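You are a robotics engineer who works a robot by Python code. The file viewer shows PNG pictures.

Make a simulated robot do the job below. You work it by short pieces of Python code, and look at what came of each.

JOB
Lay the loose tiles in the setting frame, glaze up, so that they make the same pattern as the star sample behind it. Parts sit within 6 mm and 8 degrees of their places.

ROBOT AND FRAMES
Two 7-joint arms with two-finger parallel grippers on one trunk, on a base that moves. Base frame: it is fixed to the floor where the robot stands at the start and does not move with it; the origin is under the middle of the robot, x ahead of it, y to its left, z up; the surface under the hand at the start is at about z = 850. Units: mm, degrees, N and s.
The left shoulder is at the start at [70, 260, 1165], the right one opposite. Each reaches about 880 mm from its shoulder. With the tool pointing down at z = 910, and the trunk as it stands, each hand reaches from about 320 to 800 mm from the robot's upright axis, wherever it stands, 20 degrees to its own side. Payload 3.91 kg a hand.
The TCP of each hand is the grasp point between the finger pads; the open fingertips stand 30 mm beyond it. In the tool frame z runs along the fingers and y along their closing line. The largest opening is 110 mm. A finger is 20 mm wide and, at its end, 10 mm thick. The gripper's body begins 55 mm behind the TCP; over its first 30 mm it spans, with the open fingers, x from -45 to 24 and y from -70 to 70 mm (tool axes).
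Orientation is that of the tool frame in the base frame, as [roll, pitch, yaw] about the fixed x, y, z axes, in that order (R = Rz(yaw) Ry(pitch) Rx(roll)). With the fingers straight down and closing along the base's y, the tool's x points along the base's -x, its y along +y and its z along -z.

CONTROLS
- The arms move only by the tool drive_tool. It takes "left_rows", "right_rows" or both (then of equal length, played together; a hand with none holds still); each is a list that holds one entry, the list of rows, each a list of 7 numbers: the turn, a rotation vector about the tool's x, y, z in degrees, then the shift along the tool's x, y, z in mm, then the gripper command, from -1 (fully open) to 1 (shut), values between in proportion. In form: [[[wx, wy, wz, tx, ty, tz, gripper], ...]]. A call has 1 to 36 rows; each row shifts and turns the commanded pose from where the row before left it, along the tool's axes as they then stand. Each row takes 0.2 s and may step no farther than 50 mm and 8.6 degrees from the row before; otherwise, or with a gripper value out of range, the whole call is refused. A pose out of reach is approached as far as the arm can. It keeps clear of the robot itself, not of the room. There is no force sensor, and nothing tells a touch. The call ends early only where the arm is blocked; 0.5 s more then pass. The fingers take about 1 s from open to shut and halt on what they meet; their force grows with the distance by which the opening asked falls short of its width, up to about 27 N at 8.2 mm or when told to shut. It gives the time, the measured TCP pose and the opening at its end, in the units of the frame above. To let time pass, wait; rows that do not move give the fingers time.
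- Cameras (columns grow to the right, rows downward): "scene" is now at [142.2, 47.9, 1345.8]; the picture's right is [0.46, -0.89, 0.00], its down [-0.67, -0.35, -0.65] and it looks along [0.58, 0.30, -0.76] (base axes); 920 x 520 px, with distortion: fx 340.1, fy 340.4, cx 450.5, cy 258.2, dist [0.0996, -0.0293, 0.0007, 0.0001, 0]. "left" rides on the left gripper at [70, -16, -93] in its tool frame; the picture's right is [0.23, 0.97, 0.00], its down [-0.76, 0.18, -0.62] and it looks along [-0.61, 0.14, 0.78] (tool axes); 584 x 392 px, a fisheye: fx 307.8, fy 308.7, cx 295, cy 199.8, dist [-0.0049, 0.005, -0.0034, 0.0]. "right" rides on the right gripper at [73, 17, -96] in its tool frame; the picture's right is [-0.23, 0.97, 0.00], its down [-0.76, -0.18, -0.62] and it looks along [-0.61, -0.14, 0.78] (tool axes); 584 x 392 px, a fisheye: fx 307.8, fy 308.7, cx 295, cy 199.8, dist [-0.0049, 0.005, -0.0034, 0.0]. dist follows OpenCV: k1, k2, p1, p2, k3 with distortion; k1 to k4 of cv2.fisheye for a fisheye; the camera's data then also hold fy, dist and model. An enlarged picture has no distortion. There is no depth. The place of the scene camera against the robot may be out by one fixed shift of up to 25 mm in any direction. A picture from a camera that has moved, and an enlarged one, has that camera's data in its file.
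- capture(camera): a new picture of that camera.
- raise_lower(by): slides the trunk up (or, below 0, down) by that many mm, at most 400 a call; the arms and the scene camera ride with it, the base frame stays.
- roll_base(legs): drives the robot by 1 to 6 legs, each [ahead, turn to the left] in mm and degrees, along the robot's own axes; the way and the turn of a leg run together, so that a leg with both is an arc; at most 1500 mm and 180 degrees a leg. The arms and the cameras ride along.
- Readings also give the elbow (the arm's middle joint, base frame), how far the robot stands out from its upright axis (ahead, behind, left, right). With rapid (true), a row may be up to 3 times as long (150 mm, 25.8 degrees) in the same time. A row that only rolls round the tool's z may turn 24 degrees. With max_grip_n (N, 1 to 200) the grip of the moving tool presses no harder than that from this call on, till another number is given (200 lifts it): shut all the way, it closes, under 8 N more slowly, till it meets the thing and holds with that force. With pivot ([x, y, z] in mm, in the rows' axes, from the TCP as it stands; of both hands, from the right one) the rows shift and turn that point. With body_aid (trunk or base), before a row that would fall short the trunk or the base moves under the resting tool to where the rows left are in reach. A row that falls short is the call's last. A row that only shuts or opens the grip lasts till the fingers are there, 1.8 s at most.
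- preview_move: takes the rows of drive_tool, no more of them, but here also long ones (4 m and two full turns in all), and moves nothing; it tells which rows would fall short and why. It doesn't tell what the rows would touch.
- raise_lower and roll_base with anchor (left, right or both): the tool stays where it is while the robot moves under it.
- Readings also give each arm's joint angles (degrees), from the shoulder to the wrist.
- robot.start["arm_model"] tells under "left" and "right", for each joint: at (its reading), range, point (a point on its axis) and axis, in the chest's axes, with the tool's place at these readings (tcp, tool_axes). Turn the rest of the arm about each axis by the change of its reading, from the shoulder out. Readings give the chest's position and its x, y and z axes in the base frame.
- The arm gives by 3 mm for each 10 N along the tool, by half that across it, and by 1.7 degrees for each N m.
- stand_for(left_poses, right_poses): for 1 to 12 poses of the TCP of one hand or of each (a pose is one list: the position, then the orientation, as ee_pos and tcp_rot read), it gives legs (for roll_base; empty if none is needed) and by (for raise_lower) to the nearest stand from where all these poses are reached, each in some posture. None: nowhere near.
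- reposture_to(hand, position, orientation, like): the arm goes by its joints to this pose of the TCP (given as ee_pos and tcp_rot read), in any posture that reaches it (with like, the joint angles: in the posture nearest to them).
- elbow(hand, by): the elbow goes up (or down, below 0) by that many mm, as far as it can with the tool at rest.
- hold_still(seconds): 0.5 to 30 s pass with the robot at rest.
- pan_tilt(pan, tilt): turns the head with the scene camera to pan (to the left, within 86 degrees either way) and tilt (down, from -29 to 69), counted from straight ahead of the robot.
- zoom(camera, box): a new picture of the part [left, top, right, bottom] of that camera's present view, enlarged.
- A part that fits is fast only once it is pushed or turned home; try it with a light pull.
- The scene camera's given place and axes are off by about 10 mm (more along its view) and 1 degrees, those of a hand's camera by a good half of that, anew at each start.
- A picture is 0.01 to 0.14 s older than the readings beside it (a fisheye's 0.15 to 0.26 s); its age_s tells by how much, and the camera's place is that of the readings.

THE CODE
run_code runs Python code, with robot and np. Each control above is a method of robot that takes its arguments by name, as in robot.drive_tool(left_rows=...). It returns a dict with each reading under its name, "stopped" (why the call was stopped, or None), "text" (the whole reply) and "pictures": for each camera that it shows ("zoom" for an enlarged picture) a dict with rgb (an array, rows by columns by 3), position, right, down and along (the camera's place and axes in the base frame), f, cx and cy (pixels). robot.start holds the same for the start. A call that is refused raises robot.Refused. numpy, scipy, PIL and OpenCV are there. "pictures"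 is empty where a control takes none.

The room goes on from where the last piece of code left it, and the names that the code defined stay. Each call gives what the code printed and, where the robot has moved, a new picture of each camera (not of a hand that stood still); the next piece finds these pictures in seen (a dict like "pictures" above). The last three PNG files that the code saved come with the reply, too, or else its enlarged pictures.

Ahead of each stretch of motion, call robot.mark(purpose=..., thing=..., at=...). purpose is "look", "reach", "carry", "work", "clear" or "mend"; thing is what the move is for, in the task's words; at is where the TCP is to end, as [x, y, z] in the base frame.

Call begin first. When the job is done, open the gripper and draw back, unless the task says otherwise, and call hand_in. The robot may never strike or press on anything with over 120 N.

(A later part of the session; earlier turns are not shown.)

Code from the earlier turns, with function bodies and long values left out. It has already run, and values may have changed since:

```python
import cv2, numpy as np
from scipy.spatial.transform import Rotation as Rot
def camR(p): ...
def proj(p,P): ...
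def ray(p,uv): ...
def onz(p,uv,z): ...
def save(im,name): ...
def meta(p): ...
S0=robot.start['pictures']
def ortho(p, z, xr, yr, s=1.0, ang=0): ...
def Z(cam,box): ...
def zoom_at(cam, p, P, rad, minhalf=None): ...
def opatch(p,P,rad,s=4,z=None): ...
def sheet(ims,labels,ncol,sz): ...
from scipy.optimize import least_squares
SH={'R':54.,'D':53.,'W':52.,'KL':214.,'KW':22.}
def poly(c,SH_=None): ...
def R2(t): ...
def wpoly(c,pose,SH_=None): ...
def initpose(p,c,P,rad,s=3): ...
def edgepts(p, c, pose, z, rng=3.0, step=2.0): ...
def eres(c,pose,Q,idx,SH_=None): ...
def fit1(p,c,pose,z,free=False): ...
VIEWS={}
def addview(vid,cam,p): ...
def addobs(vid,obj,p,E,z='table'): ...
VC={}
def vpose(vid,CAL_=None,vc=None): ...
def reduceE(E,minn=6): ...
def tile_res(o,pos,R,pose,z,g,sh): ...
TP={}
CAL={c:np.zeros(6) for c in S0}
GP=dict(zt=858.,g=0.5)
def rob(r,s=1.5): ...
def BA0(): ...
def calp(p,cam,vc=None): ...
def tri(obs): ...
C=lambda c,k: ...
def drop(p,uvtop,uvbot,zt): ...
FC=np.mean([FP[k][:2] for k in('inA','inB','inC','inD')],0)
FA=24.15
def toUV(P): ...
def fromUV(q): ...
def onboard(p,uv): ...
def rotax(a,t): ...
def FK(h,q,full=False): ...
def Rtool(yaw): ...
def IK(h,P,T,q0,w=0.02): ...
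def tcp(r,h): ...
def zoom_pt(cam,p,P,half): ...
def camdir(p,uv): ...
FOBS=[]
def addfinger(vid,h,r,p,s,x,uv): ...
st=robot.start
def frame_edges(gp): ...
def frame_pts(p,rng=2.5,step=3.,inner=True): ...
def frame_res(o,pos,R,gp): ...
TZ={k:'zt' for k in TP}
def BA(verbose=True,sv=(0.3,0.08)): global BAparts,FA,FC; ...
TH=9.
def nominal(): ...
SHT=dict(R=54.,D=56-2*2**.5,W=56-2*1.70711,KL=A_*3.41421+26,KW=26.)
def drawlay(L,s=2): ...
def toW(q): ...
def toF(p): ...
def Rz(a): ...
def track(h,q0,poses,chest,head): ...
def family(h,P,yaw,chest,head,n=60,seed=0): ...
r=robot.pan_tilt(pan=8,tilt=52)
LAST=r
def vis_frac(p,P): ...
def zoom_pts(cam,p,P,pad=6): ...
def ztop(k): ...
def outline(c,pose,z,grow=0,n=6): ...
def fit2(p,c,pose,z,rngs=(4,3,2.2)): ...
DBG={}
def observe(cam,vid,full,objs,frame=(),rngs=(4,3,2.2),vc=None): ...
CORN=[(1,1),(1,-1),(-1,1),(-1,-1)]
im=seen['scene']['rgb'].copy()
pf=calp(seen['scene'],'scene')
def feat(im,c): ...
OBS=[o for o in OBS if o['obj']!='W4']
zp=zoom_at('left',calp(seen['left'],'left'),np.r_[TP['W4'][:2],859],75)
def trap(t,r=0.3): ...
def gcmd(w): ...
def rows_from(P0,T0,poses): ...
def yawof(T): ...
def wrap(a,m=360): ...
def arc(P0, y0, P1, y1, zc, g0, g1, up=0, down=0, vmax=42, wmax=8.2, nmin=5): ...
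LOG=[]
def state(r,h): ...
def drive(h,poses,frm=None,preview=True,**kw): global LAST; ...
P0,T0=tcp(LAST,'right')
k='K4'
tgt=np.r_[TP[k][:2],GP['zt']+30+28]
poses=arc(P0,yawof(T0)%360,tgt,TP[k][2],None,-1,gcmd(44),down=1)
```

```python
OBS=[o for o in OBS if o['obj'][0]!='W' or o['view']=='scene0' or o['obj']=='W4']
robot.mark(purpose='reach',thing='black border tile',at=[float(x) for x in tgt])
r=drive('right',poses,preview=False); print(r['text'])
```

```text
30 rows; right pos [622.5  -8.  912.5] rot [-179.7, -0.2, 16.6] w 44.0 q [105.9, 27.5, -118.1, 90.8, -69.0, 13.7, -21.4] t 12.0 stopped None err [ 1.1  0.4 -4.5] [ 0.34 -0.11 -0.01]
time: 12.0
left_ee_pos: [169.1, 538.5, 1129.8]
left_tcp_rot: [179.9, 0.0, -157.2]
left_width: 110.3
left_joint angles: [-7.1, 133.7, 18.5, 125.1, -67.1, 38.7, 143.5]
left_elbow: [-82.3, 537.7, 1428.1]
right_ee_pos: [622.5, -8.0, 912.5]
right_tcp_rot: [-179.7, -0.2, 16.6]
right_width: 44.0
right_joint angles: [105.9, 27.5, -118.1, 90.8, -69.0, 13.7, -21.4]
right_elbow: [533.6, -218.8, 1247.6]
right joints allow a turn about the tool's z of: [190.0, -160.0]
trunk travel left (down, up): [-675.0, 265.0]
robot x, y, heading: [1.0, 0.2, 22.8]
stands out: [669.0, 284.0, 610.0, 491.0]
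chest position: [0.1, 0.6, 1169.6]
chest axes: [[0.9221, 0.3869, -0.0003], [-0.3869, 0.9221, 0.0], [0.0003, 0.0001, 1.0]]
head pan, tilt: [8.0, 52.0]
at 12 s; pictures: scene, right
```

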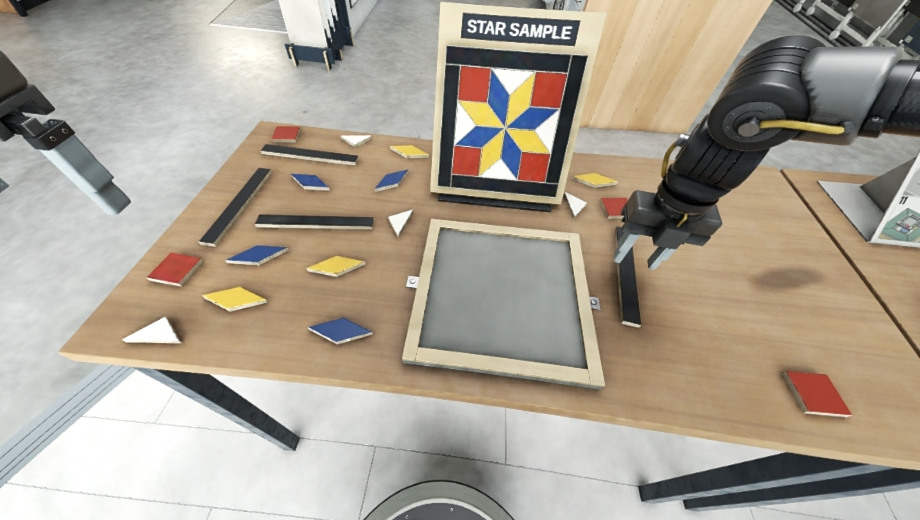

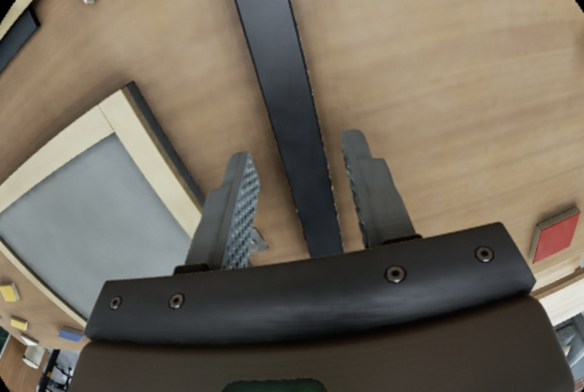

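```python
VS={}
def BA(verbose=True,sv=(0.3,0.07)):
    ks=[k for k in TP if any(o['obj']==k for o in OBS)]; cams=list(CAL); sk=list(SH); gk=list(GP); vs=list(VIEWS)
    x0=np.r_[np.concatenate([CAL[c] for c in cams]),[GP[k] for k in gk],[SH[s] for s in sk],np.concatenate([TP[k] for k in ks]),np.concatenate([VC.get(v,np.zeros(6)) for v in vs])]
    n1=18+len(gk);n2=n1+5;n3=n2+3*len(ks)
    def un(x):
        return {c:x[6*i:6*i+6] for i,c in enumerate(cams)},dict(zip(gk,x[18:n1])),dict(zip(sk,x[n1:n2])),{k:x[n2+3*i:n2+3+3*i] for i,k in enumerate(ks)},{v:x[n3+6*i:n3+6*i+6] for i,v in enumerate(vs)}
    def f(x,parts=False):
        cal,gp,sh,tp,vc=un(x); vp={v:vpose(v,cal,vc[v]) for v in vs}; r=[]
        for o in OBS:
            if o['obj']=='F': r.append(rob(frame_res(o,*vp[o['view']],gp)/(0.25 if o['view'][0]=='s' else 0.4)))
            else: r.append(rob(tile_res(o,*vp[o['view']],tp[o['obj']],gp['zt'] if TZ[o['obj']]=='zt' else gp['zf']+9,gp['g'],sh)/((0.15 if o['view'][0]=='s' else 0.25)*(3 if o['obj'][0]=='W' else 1))))
        for o in FOBS:
            pos,R=vpose(o['view'],cal) if o['own'] else vp[o['view']]
            X=o['P']+o['T']@[o['x']*gp['wx'],o['s']*(o['w']/2+gp['dy']),30]; d=X-pos; L=np.linalg.norm(d)
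            r.append(rob((d/L-o['D']@R)*(150/0.25 if o['own'] else 400/0.5)))
        for c in cams: r.append(cal[c]/([15,15,18,.7,.7,.7] if c=='scene' else [5,5,10,.4,.4,.4]))
        for v in vs: r.append(vc[v]/np.repeat(VS.get(v,sv),3))
        r.append([(gp['dy']-0.5)/1,(gp['wx']-10)/0.5,(gp['zf']-gp['zt']-3)/0.5])
        return r if parts else np.concatenate(r)
    parts=f(x0,True); S=np.zeros((sum(len(a) for a in parts),len(x0)),bool); i0=0; AO=OBS+FOBS
    for j,a in enumerate(parts):
        sl=slice(i0,i0+len(a)); i0+=len(a)
        if j<len(AO):
            o=AO[j]; S[sl,:n2]=1; iv=vs.index(o['view']); S[sl,n3+6*iv:n3+6*iv+6]=1
            if o.get('obj') in ks: ik=ks.index(o['obj']); S[sl,n2+3*ik:n2+3*ik+3]=1
        elif len(AO)+3<=j<len(parts)-1:
            iv=j-len(AO)-3; S[sl,n3+6*iv:n3+6*iv+6]=1
        else: S[sl,:n2]=1
    groups=[[i] for i in range(n2)]+[list(range(n2+i,n3,3)) for i in range(3)]+[list(range(n3+i,len(x0),6)) for i in range(6)]
    def jac(x):
        f0=f(x); J=np.zeros((len(f0),len(x)))
        for g in groups:
            xx=x.copy(); xx[g]+=1e-5; d=(f(xx)-f0)/1e-5; J[:,g]=S[:,g]*d[:,None]
        return J
    r=least_squares(f,x0,jac=jac,max_nfev=25,x_scale='jac',ftol=1e-5); cal,gp,sh,tp,vc=un(r.x)
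    CAL.update(cal);GP.update(gp);SH.update(sh);TP.update(tp);VC.update(vc)
    global FC,FA,BAparts
    FC=np.array([GP['fx'],GP['fy']]);FA=GP['fa']; BAparts=f(r.x,True)
    sd=np.sqrt(np.diag(np.linalg.pinv(r.jac.T@r.jac)))
    if verbose:
        print('rms',np.sqrt(np.mean(r.fun**2)).round(2),{k:(round(float(v),2),round(float(sd[18+i]),2)) for i,(k,v) in enumerate(GP.items())},{k:round(float(v),2) for k,v in SH.items()})
        for i,c in enumerate(cams): print(c,CAL[c].round(2),sd[6*i:6*i+6].round(2))
        print('worst',[(o['view'],o.get('obj','fing'),round(float(np.abs(a).max()),1)) for o,a in zip(AO,BAparts) if np.abs(a).max()>2.5])
VS['sceneA']=(8,1.0)
print(observe('scene','sceneA',seen['scene'],[k for k in TP if k not in('R3',)],CORN,rngs=(6,4,2.5)))
print(observe('right','right2',seen['right'],['K4','R4','Y2','B4'],[(1,-1),(-1,1)],rngs=(5,3,2)))
BA(); print({v:VC[v].round(2) for v in VC})
def finger_zooms(h,r,svid=None,name='fz.png'):
    P,T=tcp(r,h); w=r[h+'_width']; ims=[]; out={}
    for s in(-1,1):
        p=zoom_pt(h,calp(seen[h],h),P+T@[0,s*w/2,27],40); out[s]=p; q=calp(p,h); im=p['rgb'].copy()
        for x in(-1,1):
            uv=proj(q,P+T@[x*GP['wx'],s*(w/2+GP['dy']),30]); cv2.circle(im,tuple(int(round(a)) for a in uv),4,(255,0,0),1); print(s,x,uv.round(0))
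        ims.append(im)
    im=np.hstack(ims)
    if svid:
        p=zoom_pt('scene',calp(seen['scene'],'scene',VC[svid]),P+T@[0,0,24],28); out['s']=p; q=calp(p,'scene',VC[svid]); i2=p['rgb'].copy()
        for s in(-1,1):
          for x in(-1,1):
            uv=proj(q,P+T@[x*GP['wx'],s*(w/2+GP['dy']),30]); cv2.circle(i2,tuple(int(round(a)) for a in uv),3,(255,0,0),1); print('scene',s,x,uv.round(0))
        save(i2,'s_'+name)
    save(im,name); return out
fz=finger_zooms('right',LAST,'sceneA')
```

```text
{'R1': ([-1.7, -0.3, 0.0], 4, 0.1), 'R2': ([-1.3, -0.2, -0.0], 4, 0.11), 'R4': ([-2.0, 1.2, 0.0], 4, 0.07), 'W1': ([-2.0, -0.4, -0.0], 3, 0.04), 'W2': ([-1.3, 0.1, -0.0], 3, 0.15), 'W3': ([-2.3, 0.5, -0.0], 3, 0.12), 'W4': ([-0.7, 0.1, -0.2], 3, 0.13), 'Y1': ([-2.0, 0.5, 0.2], 4, 0.15), 'Y2': ([-1.4, -0.0, -0.0], 4, 0.12), 'Y3': ([-1.2, -0.4, -0.0], 4, 0.12), 'Y4': ([-2.6, 0.3, 0.4], 4, 0.25), 'B1': ([-1.9, -0.2, 0.1], 4, 0.08), 'B2': ([-1.8, -0.3, -0.2], 4, 0.09), 'B3': ([-1.5, -0.1, -0.1], 4, 0.09), 'B4': ([-1.5, 0.3, 0.1], 4, 0.05), 'K1': ([-1.9, -0.3, 0.0], 4, 0.23), 'K2': ([-1.4, -0.2, 0.0], 4, 0.1), 'K3': ([-1.5, 0.1, -0.0], 4, 0.12), 'K4': ([-1.9, 0.8, -0.0], 3, 0.05), ('F', 1, 1): 2, ('F', 1, -1): 2, ('F', -1, 1): 2, ('F', -1, -1): 2}
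{'K4': ([0.2, -0.8, -0.1], 2, 0.15), 'R4': ([2.3, 3.7, 0.2], 4, 0.13), 'Y2': ([3.5, 0.9, -0.9], 2, 0.14), 'B4': ([7.8, -7.6, 0.4], 4, 0.1), ('F', 1, -1): 2, ('F', -1, 1): 0}
rms 0.5 {'zt': (858.5, 0.37), 'g': (0.39, 0.08), 'fx': (462.88, 0.22), 'fy': (163.94, 0.18), 'fa': (24.15, 0.05), 'fin': (124.69, 0.15), 'fout': (144.57, 0.14), 'zr': (866.6, 0.41), 'dy': (1.27, 0.18), 'wx': (9.68, 0.12), 'zf': (861.5, 0.62)} {'R': 54.18, 'D': 53.37, 'W': 53.97, 'KL': 217.83, 'KW': 26.05}
scene [-17.54 -14.1   -3.85  -0.13  -1.61   1.04] [0.54 0.41 0.49 0.08 0.08 0.08]
right [-1.61  1.21 -7.09 -0.33  0.07  0.1 ] [0.21 0.23 0.34 0.06 0.05 0.05]
left [ -6.07  -1.04 -17.9    0.19   0.16  -0.14] [0.31 0.25 0.45 0.07 0.06 0.06]
worst [('left0', 'fing', 3.9)]
{'scene0': array([-0.  ,  0.01,  0.  ,  0.02,  0.01,  0.  ]), 'right0': array([ 0.19, -0.29, -0.7 ,  0.01, -0.04,  0.02]), 'left0': array([-0.26,  0.04,  0.08,  0.05, -0.02,  0.04]), 'right1': array([ 0.  ,  0.47,  0.19, -0.01,  0.01, -0.03]), 'left1': array([ 0.1 ,  0.3 , -0.38, -0.07, -0.02, -0.06]), 'sceneA': array([ 1.04, -0.3 ,  0.62,  0.01,  0.01,  0.  ]), 'right2': array([ 0.13,  0.08,  1.08,  0.01, -0.08, -0.01])}
-1 -1 [332. 391.]
-1 1 [248. 168.]
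1 -1 [313. 394.]
1 1 [277. 156.]
scene -1 -1 [327. 291.]
scene -1 1 [322. 214.]
scene 1 -1 [582. 344.]
scene 1 1 [572. 265.]
at 12 s; pictures: s_fz.png, fz.png
```

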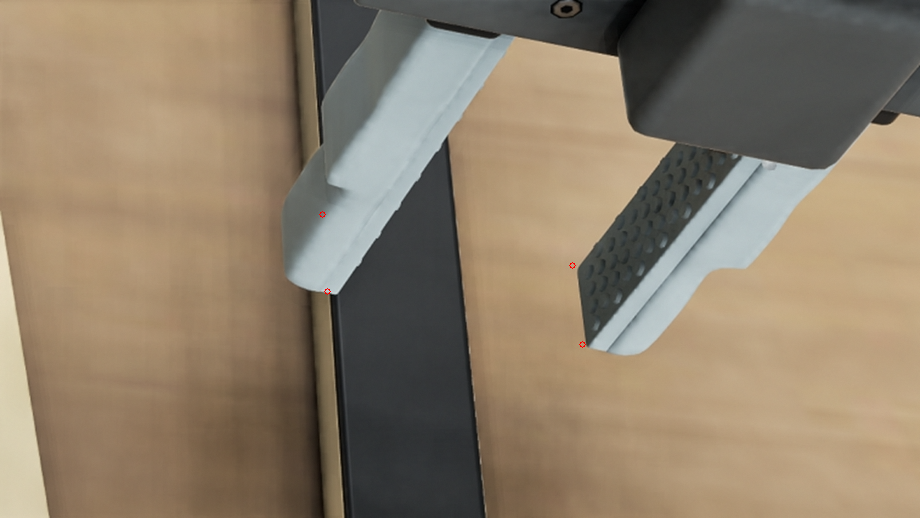

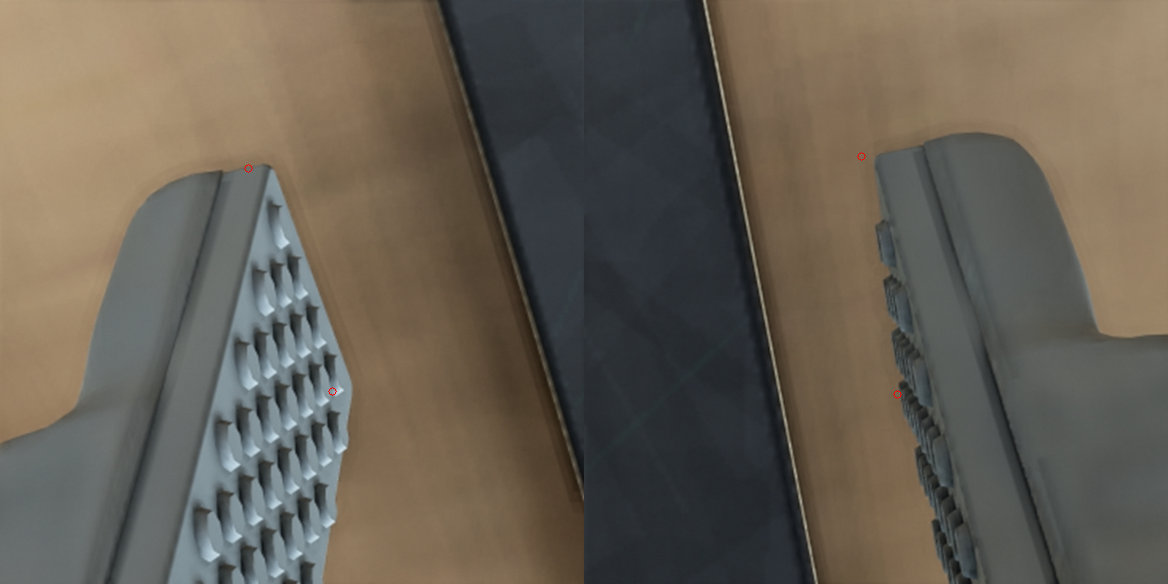

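```python
for o in FOBS: o['j']='j_'+o['h'][0]+'0'
GP.update(j_l0=0.,j_r0=0.,j_r2=1.)
n0=len(FOBS)
for s,x,uv in [(-1,1,(271,163)),(-1,-1,(354,386)),(1,1,(290,154))]: addfinger('right2','right',LAST,fz[s],s,x,uv)
for s,x,uv in [(-1,-1,(338,295)),(1,-1,(587,349)),(1,1,(578,272))]: addfinger('sceneA','right',LAST,fz['s'],s,x,uv)
for o in FOBS[n0:]: o['j']='j_r2'
def BA(verbose=True,sv=(0.4,0.06)):
    ks=[k for k in TP if any(o['obj']==k for o in OBS)]; cams=list(CAL); sk=list(SH); gk=list(GP); vs=list(VIEWS)
    x0=np.r_[np.concatenate([CAL[c] for c in cams]),[GP[k] for k in gk],[SH[s] for s in sk],np.concatenate([TP[k] for k in ks]),np.concatenate([VC.get(v,np.zeros(6)) for v in vs])]
    n1=18+len(gk);n2=n1+5;n3=n2+3*len(ks)
    def un(x):
        return {c:x[6*i:6*i+6] for i,c in enumerate(cams)},dict(zip(gk,x[18:n1])),dict(zip(sk,x[n1:n2])),{k:x[n2+3*i:n2+3+3*i] for i,k in enumerate(ks)},{v:x[n3+6*i:n3+6*i+6] for i,v in enumerate(vs)}
    def f(x,parts=False):
        cal,gp,sh,tp,vc=un(x); vp={v:vpose(v,cal,vc[v]) for v in vs}; r=[]
        for o in OBS:
            if o['obj']=='F': r.append(rob(frame_res(o,*vp[o['view']],gp)/(0.25 if o['view'][0]=='s' else 0.4)))
            else: r.append(rob(tile_res(o,*vp[o['view']],tp[o['obj']],gp['zt'] if TZ[o['obj']]=='zt' else gp['zf']+9,gp['g'],sh)/((0.15 if o['view'][0]=='s' else 0.25)*(3 if o['obj'][0]=='W' else 1))))
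        for o in FOBS:
            pos,R=vpose(o['view'],cal) if o['own'] else vp[o['view']]
            P=o['P'] if o['own'] or o.get('hv') not in vc else o['P']+vc[o['hv']][:3]
            X=P+o['T']@[o['x']*gp['wx'],o['s']*(o['w']/2+gp['dy'])+gp[o['j']],30]; d=X-pos; L=np.linalg.norm(d)
            r.append(rob((d/L-o['D']@R)*(150/0.2 if o['own'] else 400/0.4)))
        for c in cams: r.append(cal[c]/([15,15,18,.7,.7,.7] if c=='scene' else [5,5,10,.4,.4,.4]))
        for v in vs: r.append(vc[v]/np.repeat(VS.get(v,sv),3))
        r.append([(gp['dy']-0.5)/1,(gp['wx']-10)/0.5,(gp['zf']-gp['zt']-3)/0.5]+[gp[k]/1. for k in gk if k[:2]=='j_'])
        return r if parts else np.concatenate(r)
    parts=f(x0,True); S=np.zeros((sum(len(a) for a in parts),len(x0)),bool); i0=0; AO=OBS+FOBS
    for j,a in enumerate(parts):
        sl=slice(i0,i0+len(a)); i0+=len(a)
        if j<len(OBS):
            o=AO[j]; S[sl,:n2]=1; iv=vs.index(o['view']); S[sl,n3+6*iv:n3+6*iv+6]=1
            if o.get('obj') in ks: ik=ks.index(o['obj']); S[sl,n2+3*ik:n2+3*ik+3]=1
        else: S[sl,:n2]=1;S[sl,n3:]=1
    groups=[[i] for i in range(n2)]+[list(range(n2+i,n3,3)) for i in range(3)]+[[i] for i in range(n3,len(x0))]
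    def jac(x):
        f0=f(x); J=np.zeros((len(f0),len(x)))
        for g in groups:
            xx=x.copy(); xx[g]+=1e-5; d=(f(xx)-f0)/1e-5; J[:,g]=S[:,g]*d[:,None]
        return J
    r=least_squares(f,x0,jac=jac,max_nfev=12,x_scale='jac',ftol=1e-4); cal,gp,sh,tp,vc=un(r.x)
    CAL.update(cal);GP.update(gp);SH.update(sh);TP.update(tp);VC.update(vc)
    global FC,FA,BAparts
    FC=np.array([GP['fx'],GP['fy']]);FA=GP['fa']; BAparts=f(r.x,True)
    sd=np.sqrt(np.diag(np.linalg.pinv(r.jac.T@r.jac)))
    if verbose:
        print('rms',np.sqrt(np.mean(r.fun**2)).round(2),{k:(round(float(v),2),round(float(sd[18+i]),2)) for i,(k,v) in enumerate(GP.items())},{k:round(float(v),2) for k,v in SH.items()})
        for i,c in enumerate(cams): print(c,CAL[c].round(2),sd[6*i:6*i+6].round(2))
        print('worst',[(o['view'],o.get('obj','fing'),round(float(np.abs(a).max()),1)) for o,a in zip(AO,BAparts) if np.abs(a).max()>2.5])
for o in FOBS: o['hv']={'j_l0':'left0','j_r0':'right0','j_r2':'right2'}[o['j']]
BA(); print({v:VC[v].round(2) for v in VC}); print(TP['K4'])
print([ (o['view'],o['h'],o['s'],o['x'],a.round(1).tolist()) for o,a in zip(FOBS,BAparts[len(OBS):])])
```

```text
rms 0.51 {'zt': (858.88, 0.4), 'g': (0.4, 0.08), 'fx': (462.67, 0.26), 'fy': (163.84, 0.28), 'fa': (24.2, 0.06), 'fin': (124.69, 0.19), 'fout': (144.61, 0.2), 'zr': (866.99, 0.43), 'dy': (1.09, 0.12), 'wx': (9.7, 0.08), 'zf': (861.88, 0.64), 'j_l0': (0.82, 0.66), 'j_r0': (-0.29, 0.3), 'j_r2': (1.13, 0.31)} {'R': 54.18, 'D': 53.39, 'W': 53.99, 'KL': 217.92, 'KW': 26.06}
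scene [-17.17 -13.94  -4.43  -0.15  -1.57   1.08] [0.69 0.51 0.72 0.07 0.07 0.07]
right [-1.94  1.25 -7.42 -0.33  0.03  0.14] [0.32 0.2  0.37 0.06 0.05 0.05]
left [ -5.97  -0.8  -18.92   0.18   0.12  -0.1 ] [0.65 0.26 0.42 0.06 0.06 0.05]
worst []
{'scene0': array([-0.  ,  0.01,  0.01,  0.01,  0.01,  0.  ]), 'right0': array([ 0.5 , -0.59, -0.54, -0.02, -0.06,  0.  ]), 'left0': array([-0.32, -0.23, -0.38,  0.04, -0.01,  0.03]), 'right1': array([-0.09,  0.6 ,  0.38, -0.01,  0.01, -0.03]), 'left1': array([ 0.04,  0.36, -0.73, -0.04, -0.03, -0.05]), 'sceneA': array([ 1.02, -0.27,  0.67,  0.01,  0.  , -0.  ]), 'right2': array([-0.13, -0.16,  1.26, -0.  , -0.07, -0.01])}
[621.48599786  -9.10258769  16.59382267]
[('left0', 'left', -1, 1, [-0.2, -2.2, 0.5]), ('left0', 'left', 1, 1, [0.5, 0.7, 0.7]), ('left0', 'left', 1, -1, [-0.1, 0.3, 0.1]), ('right0', 'right', -1, 1, [0.4, 1.7, -0.8]), ('right0', 'right', -1, -1, [-0.8, 1.7, -1.4]), ('right0', 'right', 1, 1, [-0.4, -2.3, -1.0]), ('right0', 'right', 1, -1, [1.4, -2.5, 0.1]), ('scene0', 'left', -1, 1, [0.1, -0.4, -0.4]), ('scene0', 'left', 1, 1, [-0.1, 0.9, 1.3]), ('scene0', 'left', 1, -1, [-0.2, 0.7, 0.9]), ('scene0', 'right', -1, 1, [-0.5, 0.4, -0.7]), ('scene0', 'right', -1, -1, [-0.2, 0.5, -0.4]), ('scene0', 'right', 1, 1, [-0.6, 0.2, -0.7]), ('right2', 'right', -1, 1, [-0.3, 0.4, 0.2]), ('right2', 'right', -1, -1, [-0.4, 0.7, 0.3]), ('right2', 'right', 1, 1, [0.3, -1.1, 0.1]), ('sceneA', 'right', -1, -1, [0.8, 0.7, 0.7]), ('sceneA', 'right', 1, -1, [1.1, 0.0, 1.1]), ('sceneA', 'right', 1, 1, [1.3, 0.4, 1.3])]
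at 12 s; pictures: none, as the robot has not moved
```

```python
def line(P0,T0,P1,T1,n,g,g1=None,r=0.45):
    rv=Rot.from_matrix(T0.T@T1).as_rotvec(); out=[]
    for i in range(1,n+1):
        s=float(trap(i/n,r)); sx=float(trap(min(1,i/max(1,n-1.5)),r))
        P=np.r_[P0[:2]+(P1-P0)[:2]*sx,P0[2]+(P1[2]-P0[2])*s]
        out.append((P,T0@Rot.from_rotvec(rv*sx).as_matrix(),g if g1 is None else g+(g1-g)*s))
    return out
P0,T0=tcp(LAST,'right'); T1=Rtool(TP['K4'][2])
P1=np.r_[TP['K4'][:2],GP['zt']+30-4]-VC['right2'][:3]-T1[:,1]*0.6
robot.mark(purpose='reach',thing='black border tile',at=[float(x) for x in P1])
r=drive('right',line(P0,T0,P1,T1,4,gcmd(44)),preview=False)
```

```text
4 rows; right pos [621.8  -9.7 883.6] rot [179.6, 0.2, 16.6] w 44.0 q [102.8, 26.8, -118.8, 89.7, -67.6, 11.5, -21.6] t 13.0 stopped None err [ 0.4 -1.3 -0. ] [-0.44  0.08  0.01]
at 13 s; pictures: scene, right
```

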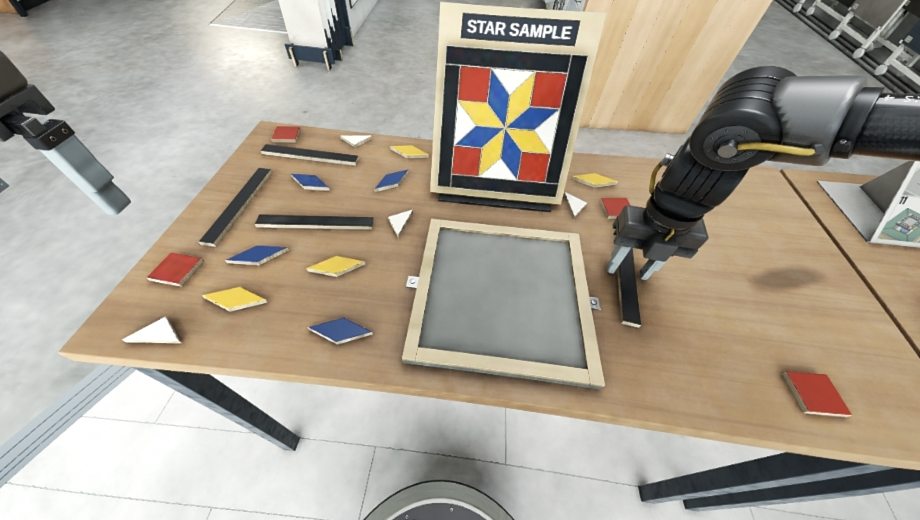

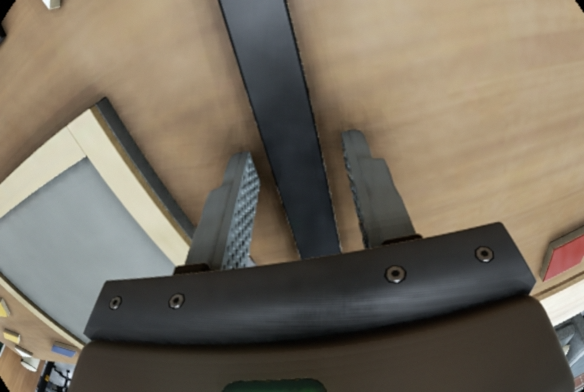

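```python
r=robot.capture(camera='right'); print(r['text']); print(r.keys())
print(seen['right']['position'],r['pictures']['right']['position'],LAST['pictures'].keys())
print(observe('right','right3',seen['right'],['K4','R4'],[(1,-1)],rngs=(4,3,2)))
BA(); print({v:VC[v].round(2) for v in VC})
fz=finger_zooms('right',LAST,'sceneA')
```

```text
taken
dict_keys(['stopped', 'text', 'taken', 'pictures'])
[694.4  -3.8 980.4] [694.4  -3.8 980.4] dict_keys([])
{'K4': ([-0.4, 1.6, -0.1], 2, 0.06), 'R4': ([-0.6, 3.1, -0.0], 3, 0.02), ('F', 1, -1): 2}
rms 0.54 {'zt': (859.05, 0.35), 'g': (0.38, 0.08), 'fx': (462.39, 0.23), 'fy': (164.07, 0.25), 'fa': (24.19, 0.05), 'fin': (124.63, 0.18), 'fout': (144.57, 0.17), 'zr': (867.08, 0.37), 'dy': (1.1, 0.12), 'wx': (9.72, 0.08), 'zf': (862.05, 0.61), 'j_l0': (1.01, 0.62), 'j_r0': (-0.04, 0.28), 'j_r2': (1.4, 0.28)} {'R': 54.16, 'D': 53.38, 'W': 53.99, 'KL': 217.87, 'KW': 26.06}
scene [-17.48 -13.93  -4.39  -0.15  -1.57   1.07] [0.67 0.51 0.69 0.07 0.07 0.07]
right [-1.72  1.19 -7.62 -0.32  0.01  0.13] [0.29 0.19 0.35 0.05 0.05 0.05]
left [ -5.8   -0.77 -18.96   0.18   0.12  -0.11] [0.62 0.26 0.41 0.06 0.06 0.05]
worst [('right3', 'K4', 2.8), ('right0', 'fing', 2.5), ('right0', 'fing', 2.6)]
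{'scene0': array([-0.  ,  0.01,  0.01,  0.01,  0.01,  0.  ]), 'right0': array([ 0.4 , -0.61, -0.64, -0.01, -0.09,  0.02]), 'left0': array([-0.41, -0.21, -0.38,  0.04, -0.01,  0.04]), 'right1': array([-0.11,  0.62,  0.29,  0.01, -0.  , -0.02]), 'left1': array([ 0.08,  0.39, -0.73, -0.04, -0.03, -0.05]), 'sceneA': array([ 1.04, -0.26,  0.68,  0.01,  0.  , -0.  ]), 'right2': array([-0.7 ,  0.34,  1.17, -0.02, -0.08,  0.01]), 'right3': array([ 0.74, -0.54,  0.29,  0.05, -0.01, -0.03])}
-1 -1 [332. 392.]
-1 1 [250. 166.]
1 -1 [308. 397.]
1 1 [274. 157.]
scene -1 -1 [339. 287.]
scene -1 1 [335. 211.]
scene 1 -1 [583. 338.]
scene 1 1 [575. 260.]
at 13 s; pictures: s_fz.png, fz.png
```

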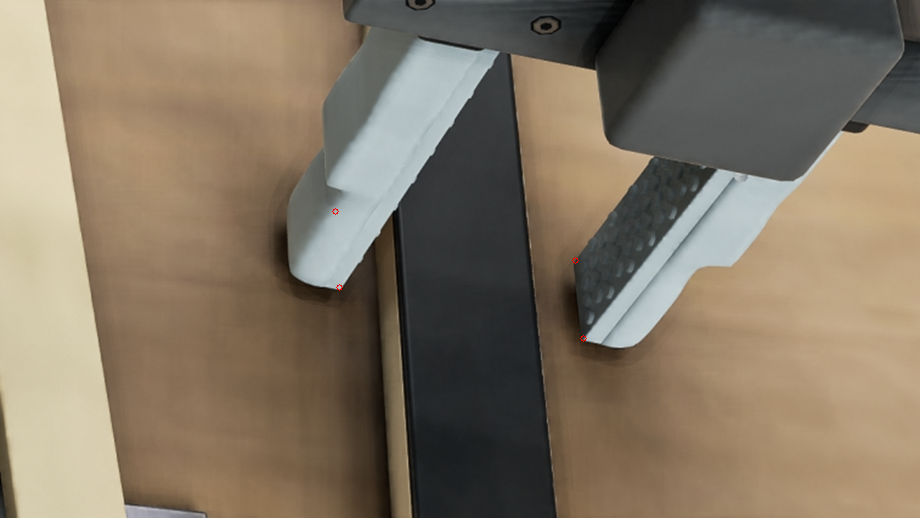

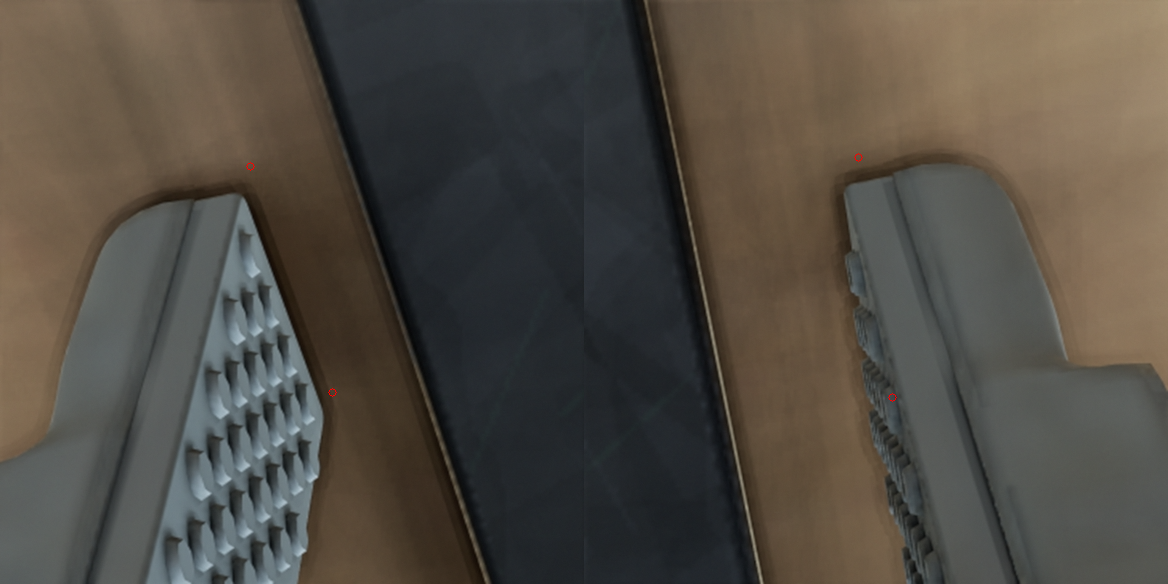

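```python
def rewarp(src,dst):
    H,W=dst['rgb'].shape[:2]; u,v=np.meshgrid(np.arange(W),np.arange(H)); D=ray(dst,np.c_[u.ravel(),v.ravel()])
    uv=proj(src,np.asarray(src['position'])+D*100).reshape(H,W,2).astype(np.float32); return cv2.remap(src['rgb'],uv[...,0],uv[...,1],cv2.INTER_CUBIC)
a=Z('right',[210,130,290,210]); b=Z('right',[210,130,290,210]); full=robot.capture(camera='right')['pictures']['right']
print(meta(a));print(meta(b));print(meta(fz[-1])); print(meta(full)); print(meta(seen['right']))
save(np.vstack([np.hstack([a['rgb'],b['rgb'],rewarp(fz[-1],a)]),np.hstack([rewarp(full,a),rewarp(seen['right'],a),rewarp(S0['right'],dict(a,**{k:S0['right'][k] for k in('position','right','down','along')}))])]),'cmp.png')
```

```text
{'position': array([694.4,  -3.8, 980.4]), 'right': array([ 0.0605, -0.9981,  0.0079]), 'down': array([-0.7804, -0.0423,  0.6239]), 'along': array([-0.6224, -0.044 , -0.7814]), 'f': 2142.9, 'cx': 618.3, 'cy': 508.7, 'age_s': 0.179, 'rgb': (584, 584, 3)}
{'position': array([694.4,  -3.8, 980.4]), 'right': array([ 0.0605, -0.9981,  0.0079]), 'down': array([-0.7804, -0.0423,  0.6239]), 'along': array([-0.6224, -0.044 , -0.7814]), 'f': 2142.9, 'cx': 618.3, 'cy': 508.7, 'age_s': 0.179, 'rgb': (584, 584, 3)}
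{'position': array([694.4,  -3.8, 980.4]), 'right': array([ 0.0605, -0.9981,  0.0079]), 'down': array([-0.7804, -0.0423,  0.6239]), 'along': array([-0.6224, -0.044 , -0.7814]), 'f': 2153.4, 'cx': 569.4, 'cy': 538.1, 'age_s': 0.179, 'rgb': (584, 584, 3)}
{'position': array([694.4,  -3.8, 980.4]), 'right': array([ 0.0605, -0.9981,  0.0079]), 'down': array([-0.7804, -0.0423,  0.6239]), 'along': array([-0.6224, -0.044 , -0.7814]), 'f': 307.8, 'cx': 295.0, 'cy': 199.8, 'fy': 308.7, 'dist': array([-0.0049,  0.005 , -0.0034,  0.    ]), 'model': 'fisheye', 'age_s': 0.179, 'rgb': (392, 584, 3)}
{'position': array([694.4,  -3.8, 980.4]), 'right': array([ 0.0605, -0.9981,  0.0079]), 'down': array([-0.7804, -0.0423,  0.6239]), 'along': array([-0.6224, -0.044 , -0.7814]), 'f': 307.8, 'cx': 295.0, 'cy': 199.8, 'fy': 308.7, 'dist': array([-0.0049,  0.005 , -0.0034,  0.    ]), 'model': 'fisheye', 'age_s': 0.179, 'rgb': (392, 584, 3)}
at 13 s; pictures: cmp.png
```

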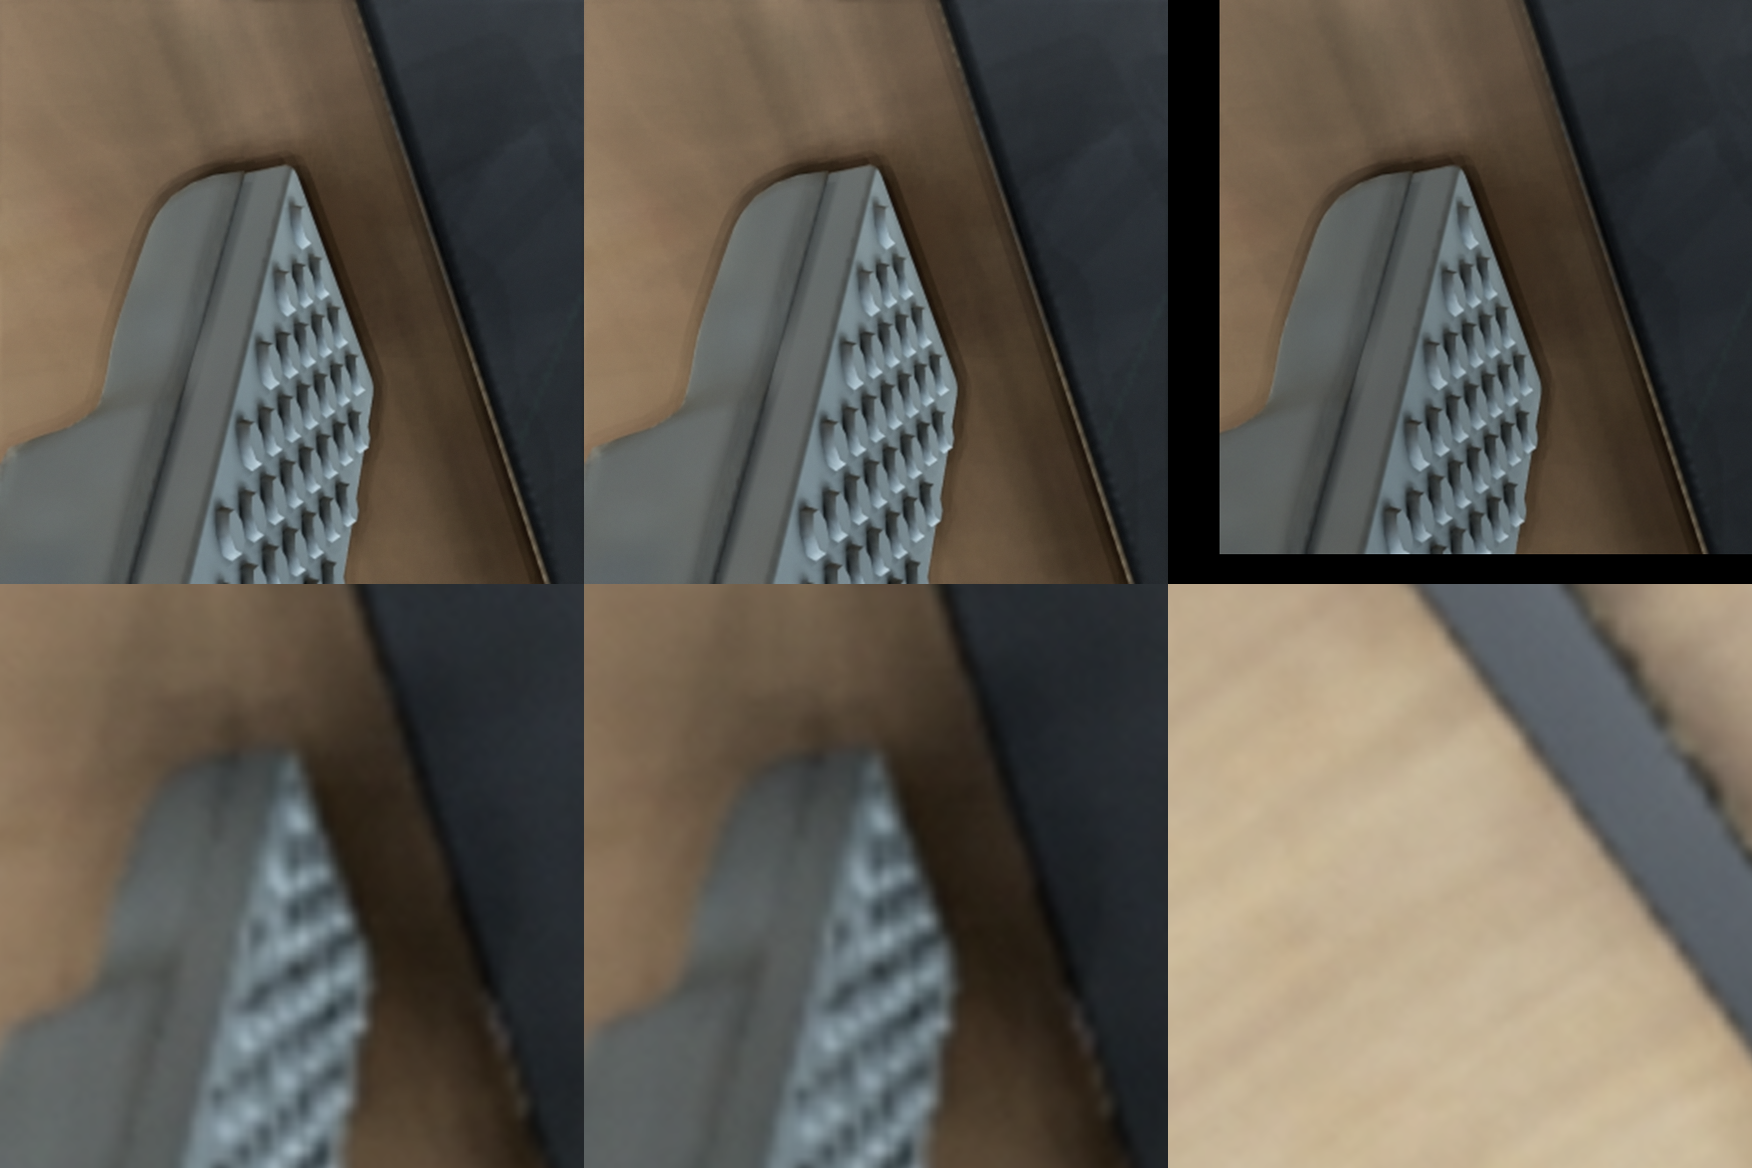

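```python
MOUNT={}
for h in('left','right'):
    P,T=tcp(st,h); p=S0[h]; MOUNT[h]=(T.T@(p['position']-P),Rot.from_matrix(camR(p)).as_matrix()@T); print(h,MOUNT[h][0].round(2),MOUNT[h][1].round(4).tolist())
def tcp_cam(h,pos,R):
    m,Rm=MOUNT[h]; T=R.T@Rm; return pos-T@m,T
def tcp_pic(h,p): return tcp_cam(h,np.array(p['position'],float),Rot.from_matrix(camR(p)).as_matrix())
def rpy(T): return Rot.from_matrix(T).as_euler('xyz',degrees=True).round(2)
for v in VIEWS:
    if v[0]!='s':
        P,T=tcp_cam(VIEWS[v]['cam'],VIEWS[v]['pos'],VIEWS[v]['R']); print(v,P.round(1),rpy(T))
for l in LOG: print(l['got'][0],rpy(l['got'][1]))
p=robot.capture(camera='left')['pictures']['left']; P,T=tcp_pic('left',p); print(P.round(1),rpy(T),LAST['left_ee_pos'],LAST['left_tcp_rot'])
```

```text
left [ 69.47 -16.32 -91.4 ] [[0.2301, 0.9732, -0.0003], [-0.7614, 0.1798, -0.6229], [-0.6061, 0.1435, 0.7823]]
right [ 73.   17.3 -97.5] [[-0.2269, 0.9739, 0.0011], [-0.762, -0.1769, -0.6229], [-0.6065, -0.1422, 0.7823]]
right0 [ 455.    45.8 1137.4] [-180.    0. -180.]
left0 [ 364.2  431.9 1126.4] [180.    0.  179.9]
right1 [ 402.4  217.  1141.7] [ 179.98    0.03 -157.26]
left1 [ 168.5  538.3 1132.7] [-179.96    0.   -157.41]
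right2 [622.1  -9.1 910.8] [-179.91   -0.08   16.58]
right3 [619.4  -8.9 883. ] [179.51   0.19  16.58]
[622.5  -8.  912.5] [-179.7   -0.2   16.6]
[621.8  -9.7 883.6] [179.6   0.2  16.6]
[ 168.3  537.8 1132.6] [-179.97    0.01 -157.4 ] [169.0, 538.4, 1129.9] [179.9, 0.0, -157.2]
at 13 s; pictures: none, as the robot has not moved
```

```python
MOUNT['left']=(np.array([70,-16,-93.]),MOUNT['left'][1]); MOUNT['right']=(np.array([73,17,-96.]),MOUNT['right'][1])
def fixF():
    for o in FOBS:
        v=VIEWS[o['hv']]; o['P'],o['T']=tcp_cam(o['h'],v['pos'],v['R'])
n0=len(FOBS)
for s,x,uv in [(-1,1,(242,192)),(-1,-1,(326,416)),(1,1,(259,184))]: addfinger('right3','right',LAST,fz[s],s,x,uv)
for s,x,uv in [(-1,-1,(341,290)),(1,-1,(583,343)),(1,1,(575,264))]: addfinger('sceneA','right',LAST,fz['s'],s,x,uv)
for o in FOBS[n0:]: o['j']='j_r2'; o['hv']='right3'
for o in FOBS: o['j']='j_0'
for k in('j_l0','j_r0','j_r2'): GP.pop(k)
GP['j_0']=0.
fixF()
def BA(verbose=True,sv=(0.7,0.1)):
    ks=[k for k in TP if any(o['obj']==k for o in OBS)]; cams=list(CAL); sk=list(SH); gk=list(GP); vs=list(VIEWS)
    x0=np.r_[np.concatenate([CAL[c] for c in cams]),[GP[k] for k in gk],[SH[s] for s in sk],np.concatenate([TP[k] for k in ks]),np.concatenate([VC.get(v,np.zeros(6)) for v in vs])]
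    n1=18+len(gk);n2=n1+5;n3=n2+3*len(ks)
    def un(x):
        return {c:x[6*i:6*i+6] for i,c in enumerate(cams)},dict(zip(gk,x[18:n1])),dict(zip(sk,x[n1:n2])),{k:x[n2+3*i:n2+3+3*i] for i,k in enumerate(ks)},{v:x[n3+6*i:n3+6*i+6] for i,v in enumerate(vs)}
    def f(x,parts=False):
        cal,gp,sh,tp,vc=un(x); vp={v:vpose(v,cal,vc[v]) for v in vs}; r=[]
        for o in OBS:
            if o['obj']=='F': r.append(rob(frame_res(o,*vp[o['view']],gp)/(0.25 if o['view'][0]=='s' else 0.4)))
            else: r.append(rob(tile_res(o,*vp[o['view']],tp[o['obj']],gp['zt'] if TZ[o['obj']]=='zt' else gp['zf']+9,gp['g'],sh)/((0.15 if o['view'][0]=='s' else 0.25)*(3 if o['obj'][0]=='W' else 1))))
        for o in FOBS:
            pos,R=vpose(o['view'],cal) if o['own'] else vp[o['view']]
            X=o['P']+o['T']@[o['x']*gp['wx'],o['s']*(o['w']/2+gp['dy'])+gp[o['j']],30]
            if not o['own']:
                c0=vpose(o['hv'],cal)[0]; v=vc[o['hv']]; X=c0+v[:3]+Rot.from_rotvec(-np.radians(v[3:])).apply(X-c0)
            d=X-pos; L=np.linalg.norm(d)
            r.append(rob((d/L-o['D']@R)*(150/0.15 if o['own'] else 400/0.3)))
        for c in cams: r.append(cal[c]/([15,15,18,.7,.7,.7] if c=='scene' else [5,5,10,.4,.4,.4]))
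        for v in vs: r.append(vc[v]/np.repeat(VS.get(v,sv),3))
        r.append([(gp['dy']-0.5)/1,(gp['wx']-10)/0.5,(gp['zf']-gp['zt']-3)/0.5]+[gp[k]/0.05 for k in gk if k[:2]=='j_'])
        return r if parts else np.concatenate(r)
    parts=f(x0,True); S=np.zeros((sum(len(a) for a in parts),len(x0)),bool); i0=0; AO=OBS+FOBS
    for j,a in enumerate(parts):
        sl=slice(i0,i0+len(a)); i0+=len(a)
        if j<len(OBS):
            o=AO[j]; S[sl,:n2]=1; iv=vs.index(o['view']); S[sl,n3+6*iv:n3+6*iv+6]=1
            if o.get('obj') in ks: ik=ks.index(o['obj']); S[sl,n2+3*ik:n2+3*ik+3]=1
        else: S[sl,:n2]=1;S[sl,n3:]=1
    groups=[[i] for i in range(n2)]+[list(range(n2+i,n3,3)) for i in range(3)]+[[i] for i in range(n3,len(x0))]
    def jac(x):
        f0=f(x); J=np.zeros((len(f0),len(x)))
        for g in groups:
            xx=x.copy(); xx[g]+=1e-5; d=(f(xx)-f0)/1e-5; J[:,g]=S[:,g]*d[:,None]
        return J
    r=least_squares(f,x0,jac=jac,max_nfev=12,x_scale='jac',ftol=1e-4); cal,gp,sh,tp,vc=un(r.x)
    CAL.update(cal);GP.update(gp);SH.update(sh);TP.update(tp);VC.update(vc)
    global FC,FA,BAparts
    FC=np.array([GP['fx'],GP['fy']]);FA=GP['fa']; BAparts=f(r.x,True)
    sd=np.sqrt(np.diag(np.linalg.pinv(r.jac.T@r.jac)))
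    if verbose:
        print('rms',np.sqrt(np.mean(r.fun**2)).round(2),{k:(round(float(v),2),round(float(sd[18+i]),2)) for i,(k,v) in enumerate(GP.items())},{k:round(float(v),2) for k,v in SH.items()})
        for i,c in enumerate(cams): print(c,CAL[c].round(2),sd[6*i:6*i+6].round(2))
        print('worst',[(o['view'],o.get('obj','fing'),round(float(np.abs(a).max()),1)) for o,a in zip(AO,BAparts) if np.abs(a).max()>2.5])
BA(); print({v:VC[v].round(2) for v in VC}); print(TP['K4'])
print([ (o['view'],o['h'][0],o['s'],o['x'],a.round(1).tolist()) for o,a in zip(FOBS,BAparts[len(OBS):])])
def true_tool(vid):
    v=VIEWS[vid]; P,T=tcp_cam(v['cam'],v['pos'],v['R']); c0=vpose(vid)[0]; d=VC[vid]; Q=Rot.from_rotvec(-np.radians(d[3:])).as_matrix()
    return c0+d[:3]+Q@(P-c0),Q@T
for v in VIEWS:
    if v[0]!='s': P,T=true_tool(v); print(v,P.round(2),rpy(T),'tip above tile top',round(P[2]-30-GP['zt'],2))
```

```text
rms 0.46 {'zt': (859.69, 0.4), 'g': (0.37, 0.08), 'fx': (462.46, 0.33), 'fy': (163.61, 0.32), 'fa': (24.19, 0.06), 'fin': (124.18, 0.17), 'fout': (144.16, 0.18), 'zr': (867.58, 0.44), 'dy': (0.94, 0.07), 'wx': (9.71, 0.06), 'zf': (862.69, 0.64), 'j_0': (-0.0, 0.05)} {'R': 53.97, 'D': 53.2, 'W': 53.79, 'KL': 217.04, 'KW': 25.97}
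scene [-16.99 -14.12  -3.03  -0.13  -1.56   1.06] [0.87 0.8  0.9  0.1  0.11 0.11]
right [-1.61  1.73 -7.17 -0.33 -0.01  0.11] [0.17 0.19 0.26 0.06 0.06 0.05]
left [ -7.38  -1.53 -17.93   0.17   0.14  -0.11] [0.27 0.26 0.31 0.08 0.08 0.06]
worst [('right3', 'K4', 2.9)]
{'scene0': array([-0.01,  0.05,  0.02,  0.03,  0.02,  0.  ]), 'right0': array([ 0.09, -0.91, -1.3 ,  0.  , -0.09,  0.01]), 'left0': array([-0.22,  0.24,  0.21,  0.05, -0.  ,  0.04]), 'right1': array([-0.19,  0.12, -0.28,  0.06, -0.01, -0.02]), 'left1': array([ 0.21,  0.43, -0.55, -0.02,  0.01, -0.04]), 'sceneA': array([ 1.07, -0.28,  0.73,  0.03,  0.02,  0.  ]), 'right2': array([-0.73,  0.45,  1.5 , -0.06, -0.05,  0.01]), 'right3': array([ 0.85, -0.37,  0.4 ,  0.03, -0.06, -0.04])}
[620.58590697  -8.77954842  16.58001567]
[('left0', 'l', -1, 1, [-0.1, -0.6, 0.1]), ('left0', 'l', 1, 1, [0.5, 0.6, 0.6]), ('left0', 'l', 1, -1, [-0.4, 0.1, -0.2]), ('right0', 'r', -1, 1, [0.6, 1.0, -0.3]), ('right0', 'r', -1, -1, [-0.2, 1.2, -0.8]), ('right0', 'r', 1, 1, [-0.7, -0.6, -0.6]), ('right0', 'r', 1, -1, [2.2, -1.2, 1.3]), ('scene0', 'l', -1, 1, [-0.1, -1.4, -1.6]), ('scene0', 'l', 1, 1, [-0.1, 0.4, 0.5]), ('scene0', 'l', 1, -1, [-0.1, 0.0, -0.1]), ('scene0', 'r', -1, 1, [-0.2, -0.1, -0.2]), ('scene0', 'r', -1, -1, [0.3, 0.1, 0.3]), ('scene0', 'r', 1, 1, [-0.3, 0.7, -0.3]), ('right2', 'r', -1, 1, [0.1, -0.1, -0.1]), ('right2', 'r', -1, -1, [-0.0, 0.3, 0.1]), ('right2', 'r', 1, 1, [-0.2, 0.1, 0.1]), ('sceneA', 'r', -1, -1, [-0.0, 0.8, -0.2]), ('sceneA', 'r', 1, -1, [0.5, 0.1, 0.5]), ('sceneA', 'r', 1, 1, [0.9, 0.7, 0.8]), ('right3', 'r', -1, 1, [0.1, -0.2, -0.1]), ('right3', 'r', -1, -1, [0.4, 0.7, -0.2]), ('right3', 'r', 1, 1, [-0.4, -0.6, 0.3]), ('sceneA', 'r', -1, -1, [-0.0, 0.2, -0.1]), ('sceneA', 'r', 1, -1, [0.8,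 0.0, 0.8]), ('sceneA', 'r', 1, 1, [0.5, 0.1, 0.5])]
right0 [ 454.92   45.18 1137.47] [-180.     -0.09  179.99] tip above tile top 247.79
left0 [ 364.51  431.67 1124.98] [-179.95   -0.    179.86] tip above tile top 235.3
right1 [ 402.11  217.32 1142.92] [-179.97   -0.01 -157.24] tip above tile top 253.23
left1 [ 169.29  538.72 1130.57] [-179.98    0.02 -157.36] tip above tile top 240.88
right2 [621.35  -8.78 913.88] [-179.84   -0.05   16.57] tip above tile top 24.2
right3 [620.26  -9.69 884.99] [179.5    0.25  16.62] tip above tile top -4.7
at 13 s; pictures: none, as the robot has not moved
```

```python
SH.update(SHT); SH['W']=SHT['W']+0.3
EST={'right':true_tool('right3')}
def drive(h,poses,preview=True,**kw):
    global LAST
    P0,T0=EST[h]; rows=rows_from(P0,T0,poses)
    if preview:
        pv=robot.preview_move(**{h+'_rows':[rows]})['text']
        if 'every row is in reach' not in pv: raise RuntimeError(pv)
    r=robot.drive_tool(**{h+'_rows':[rows]},**kw); LAST=r; EST[h]=(np.array(poses[-1][0]),poses[-1][1])
    P,T=tcp(r,h); e=P-poses[-1][0]; er=np.degrees(Rot.from_matrix(T@poses[-1][1].T).as_rotvec())
    LOG.append(dict(h=h,frm=(P0,T0),to=poses[-1],got=(P,T),r={k:v for k,v in r.items() if k!='pictures'}))
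    print(len(rows),'rows;',state(r,h),'err',e.round(1),er.round(2))
    if r['stopped']: raise RuntimeError(r['text'])
    return r
robot.mark(purpose='reach',thing='black border tile',at=[float(x) for x in EST['right'][0]])
r=drive('right',[(*EST['right'],1.0)],preview=False,max_grip_n=12)
```

```text
1 rows; right pos [621.8  -9.8 883.6] rot [179.5, 0.2, 16.6] w 26.2 q [102.8, 26.9, -118.7, 89.7, -67.7, 11.5, -21.7] t 14.8 stopped None err [ 1.5 -0.1 -1.4] [ 0.01 -0.05 -0.02]
at 15 s; pictures: scene, right
```

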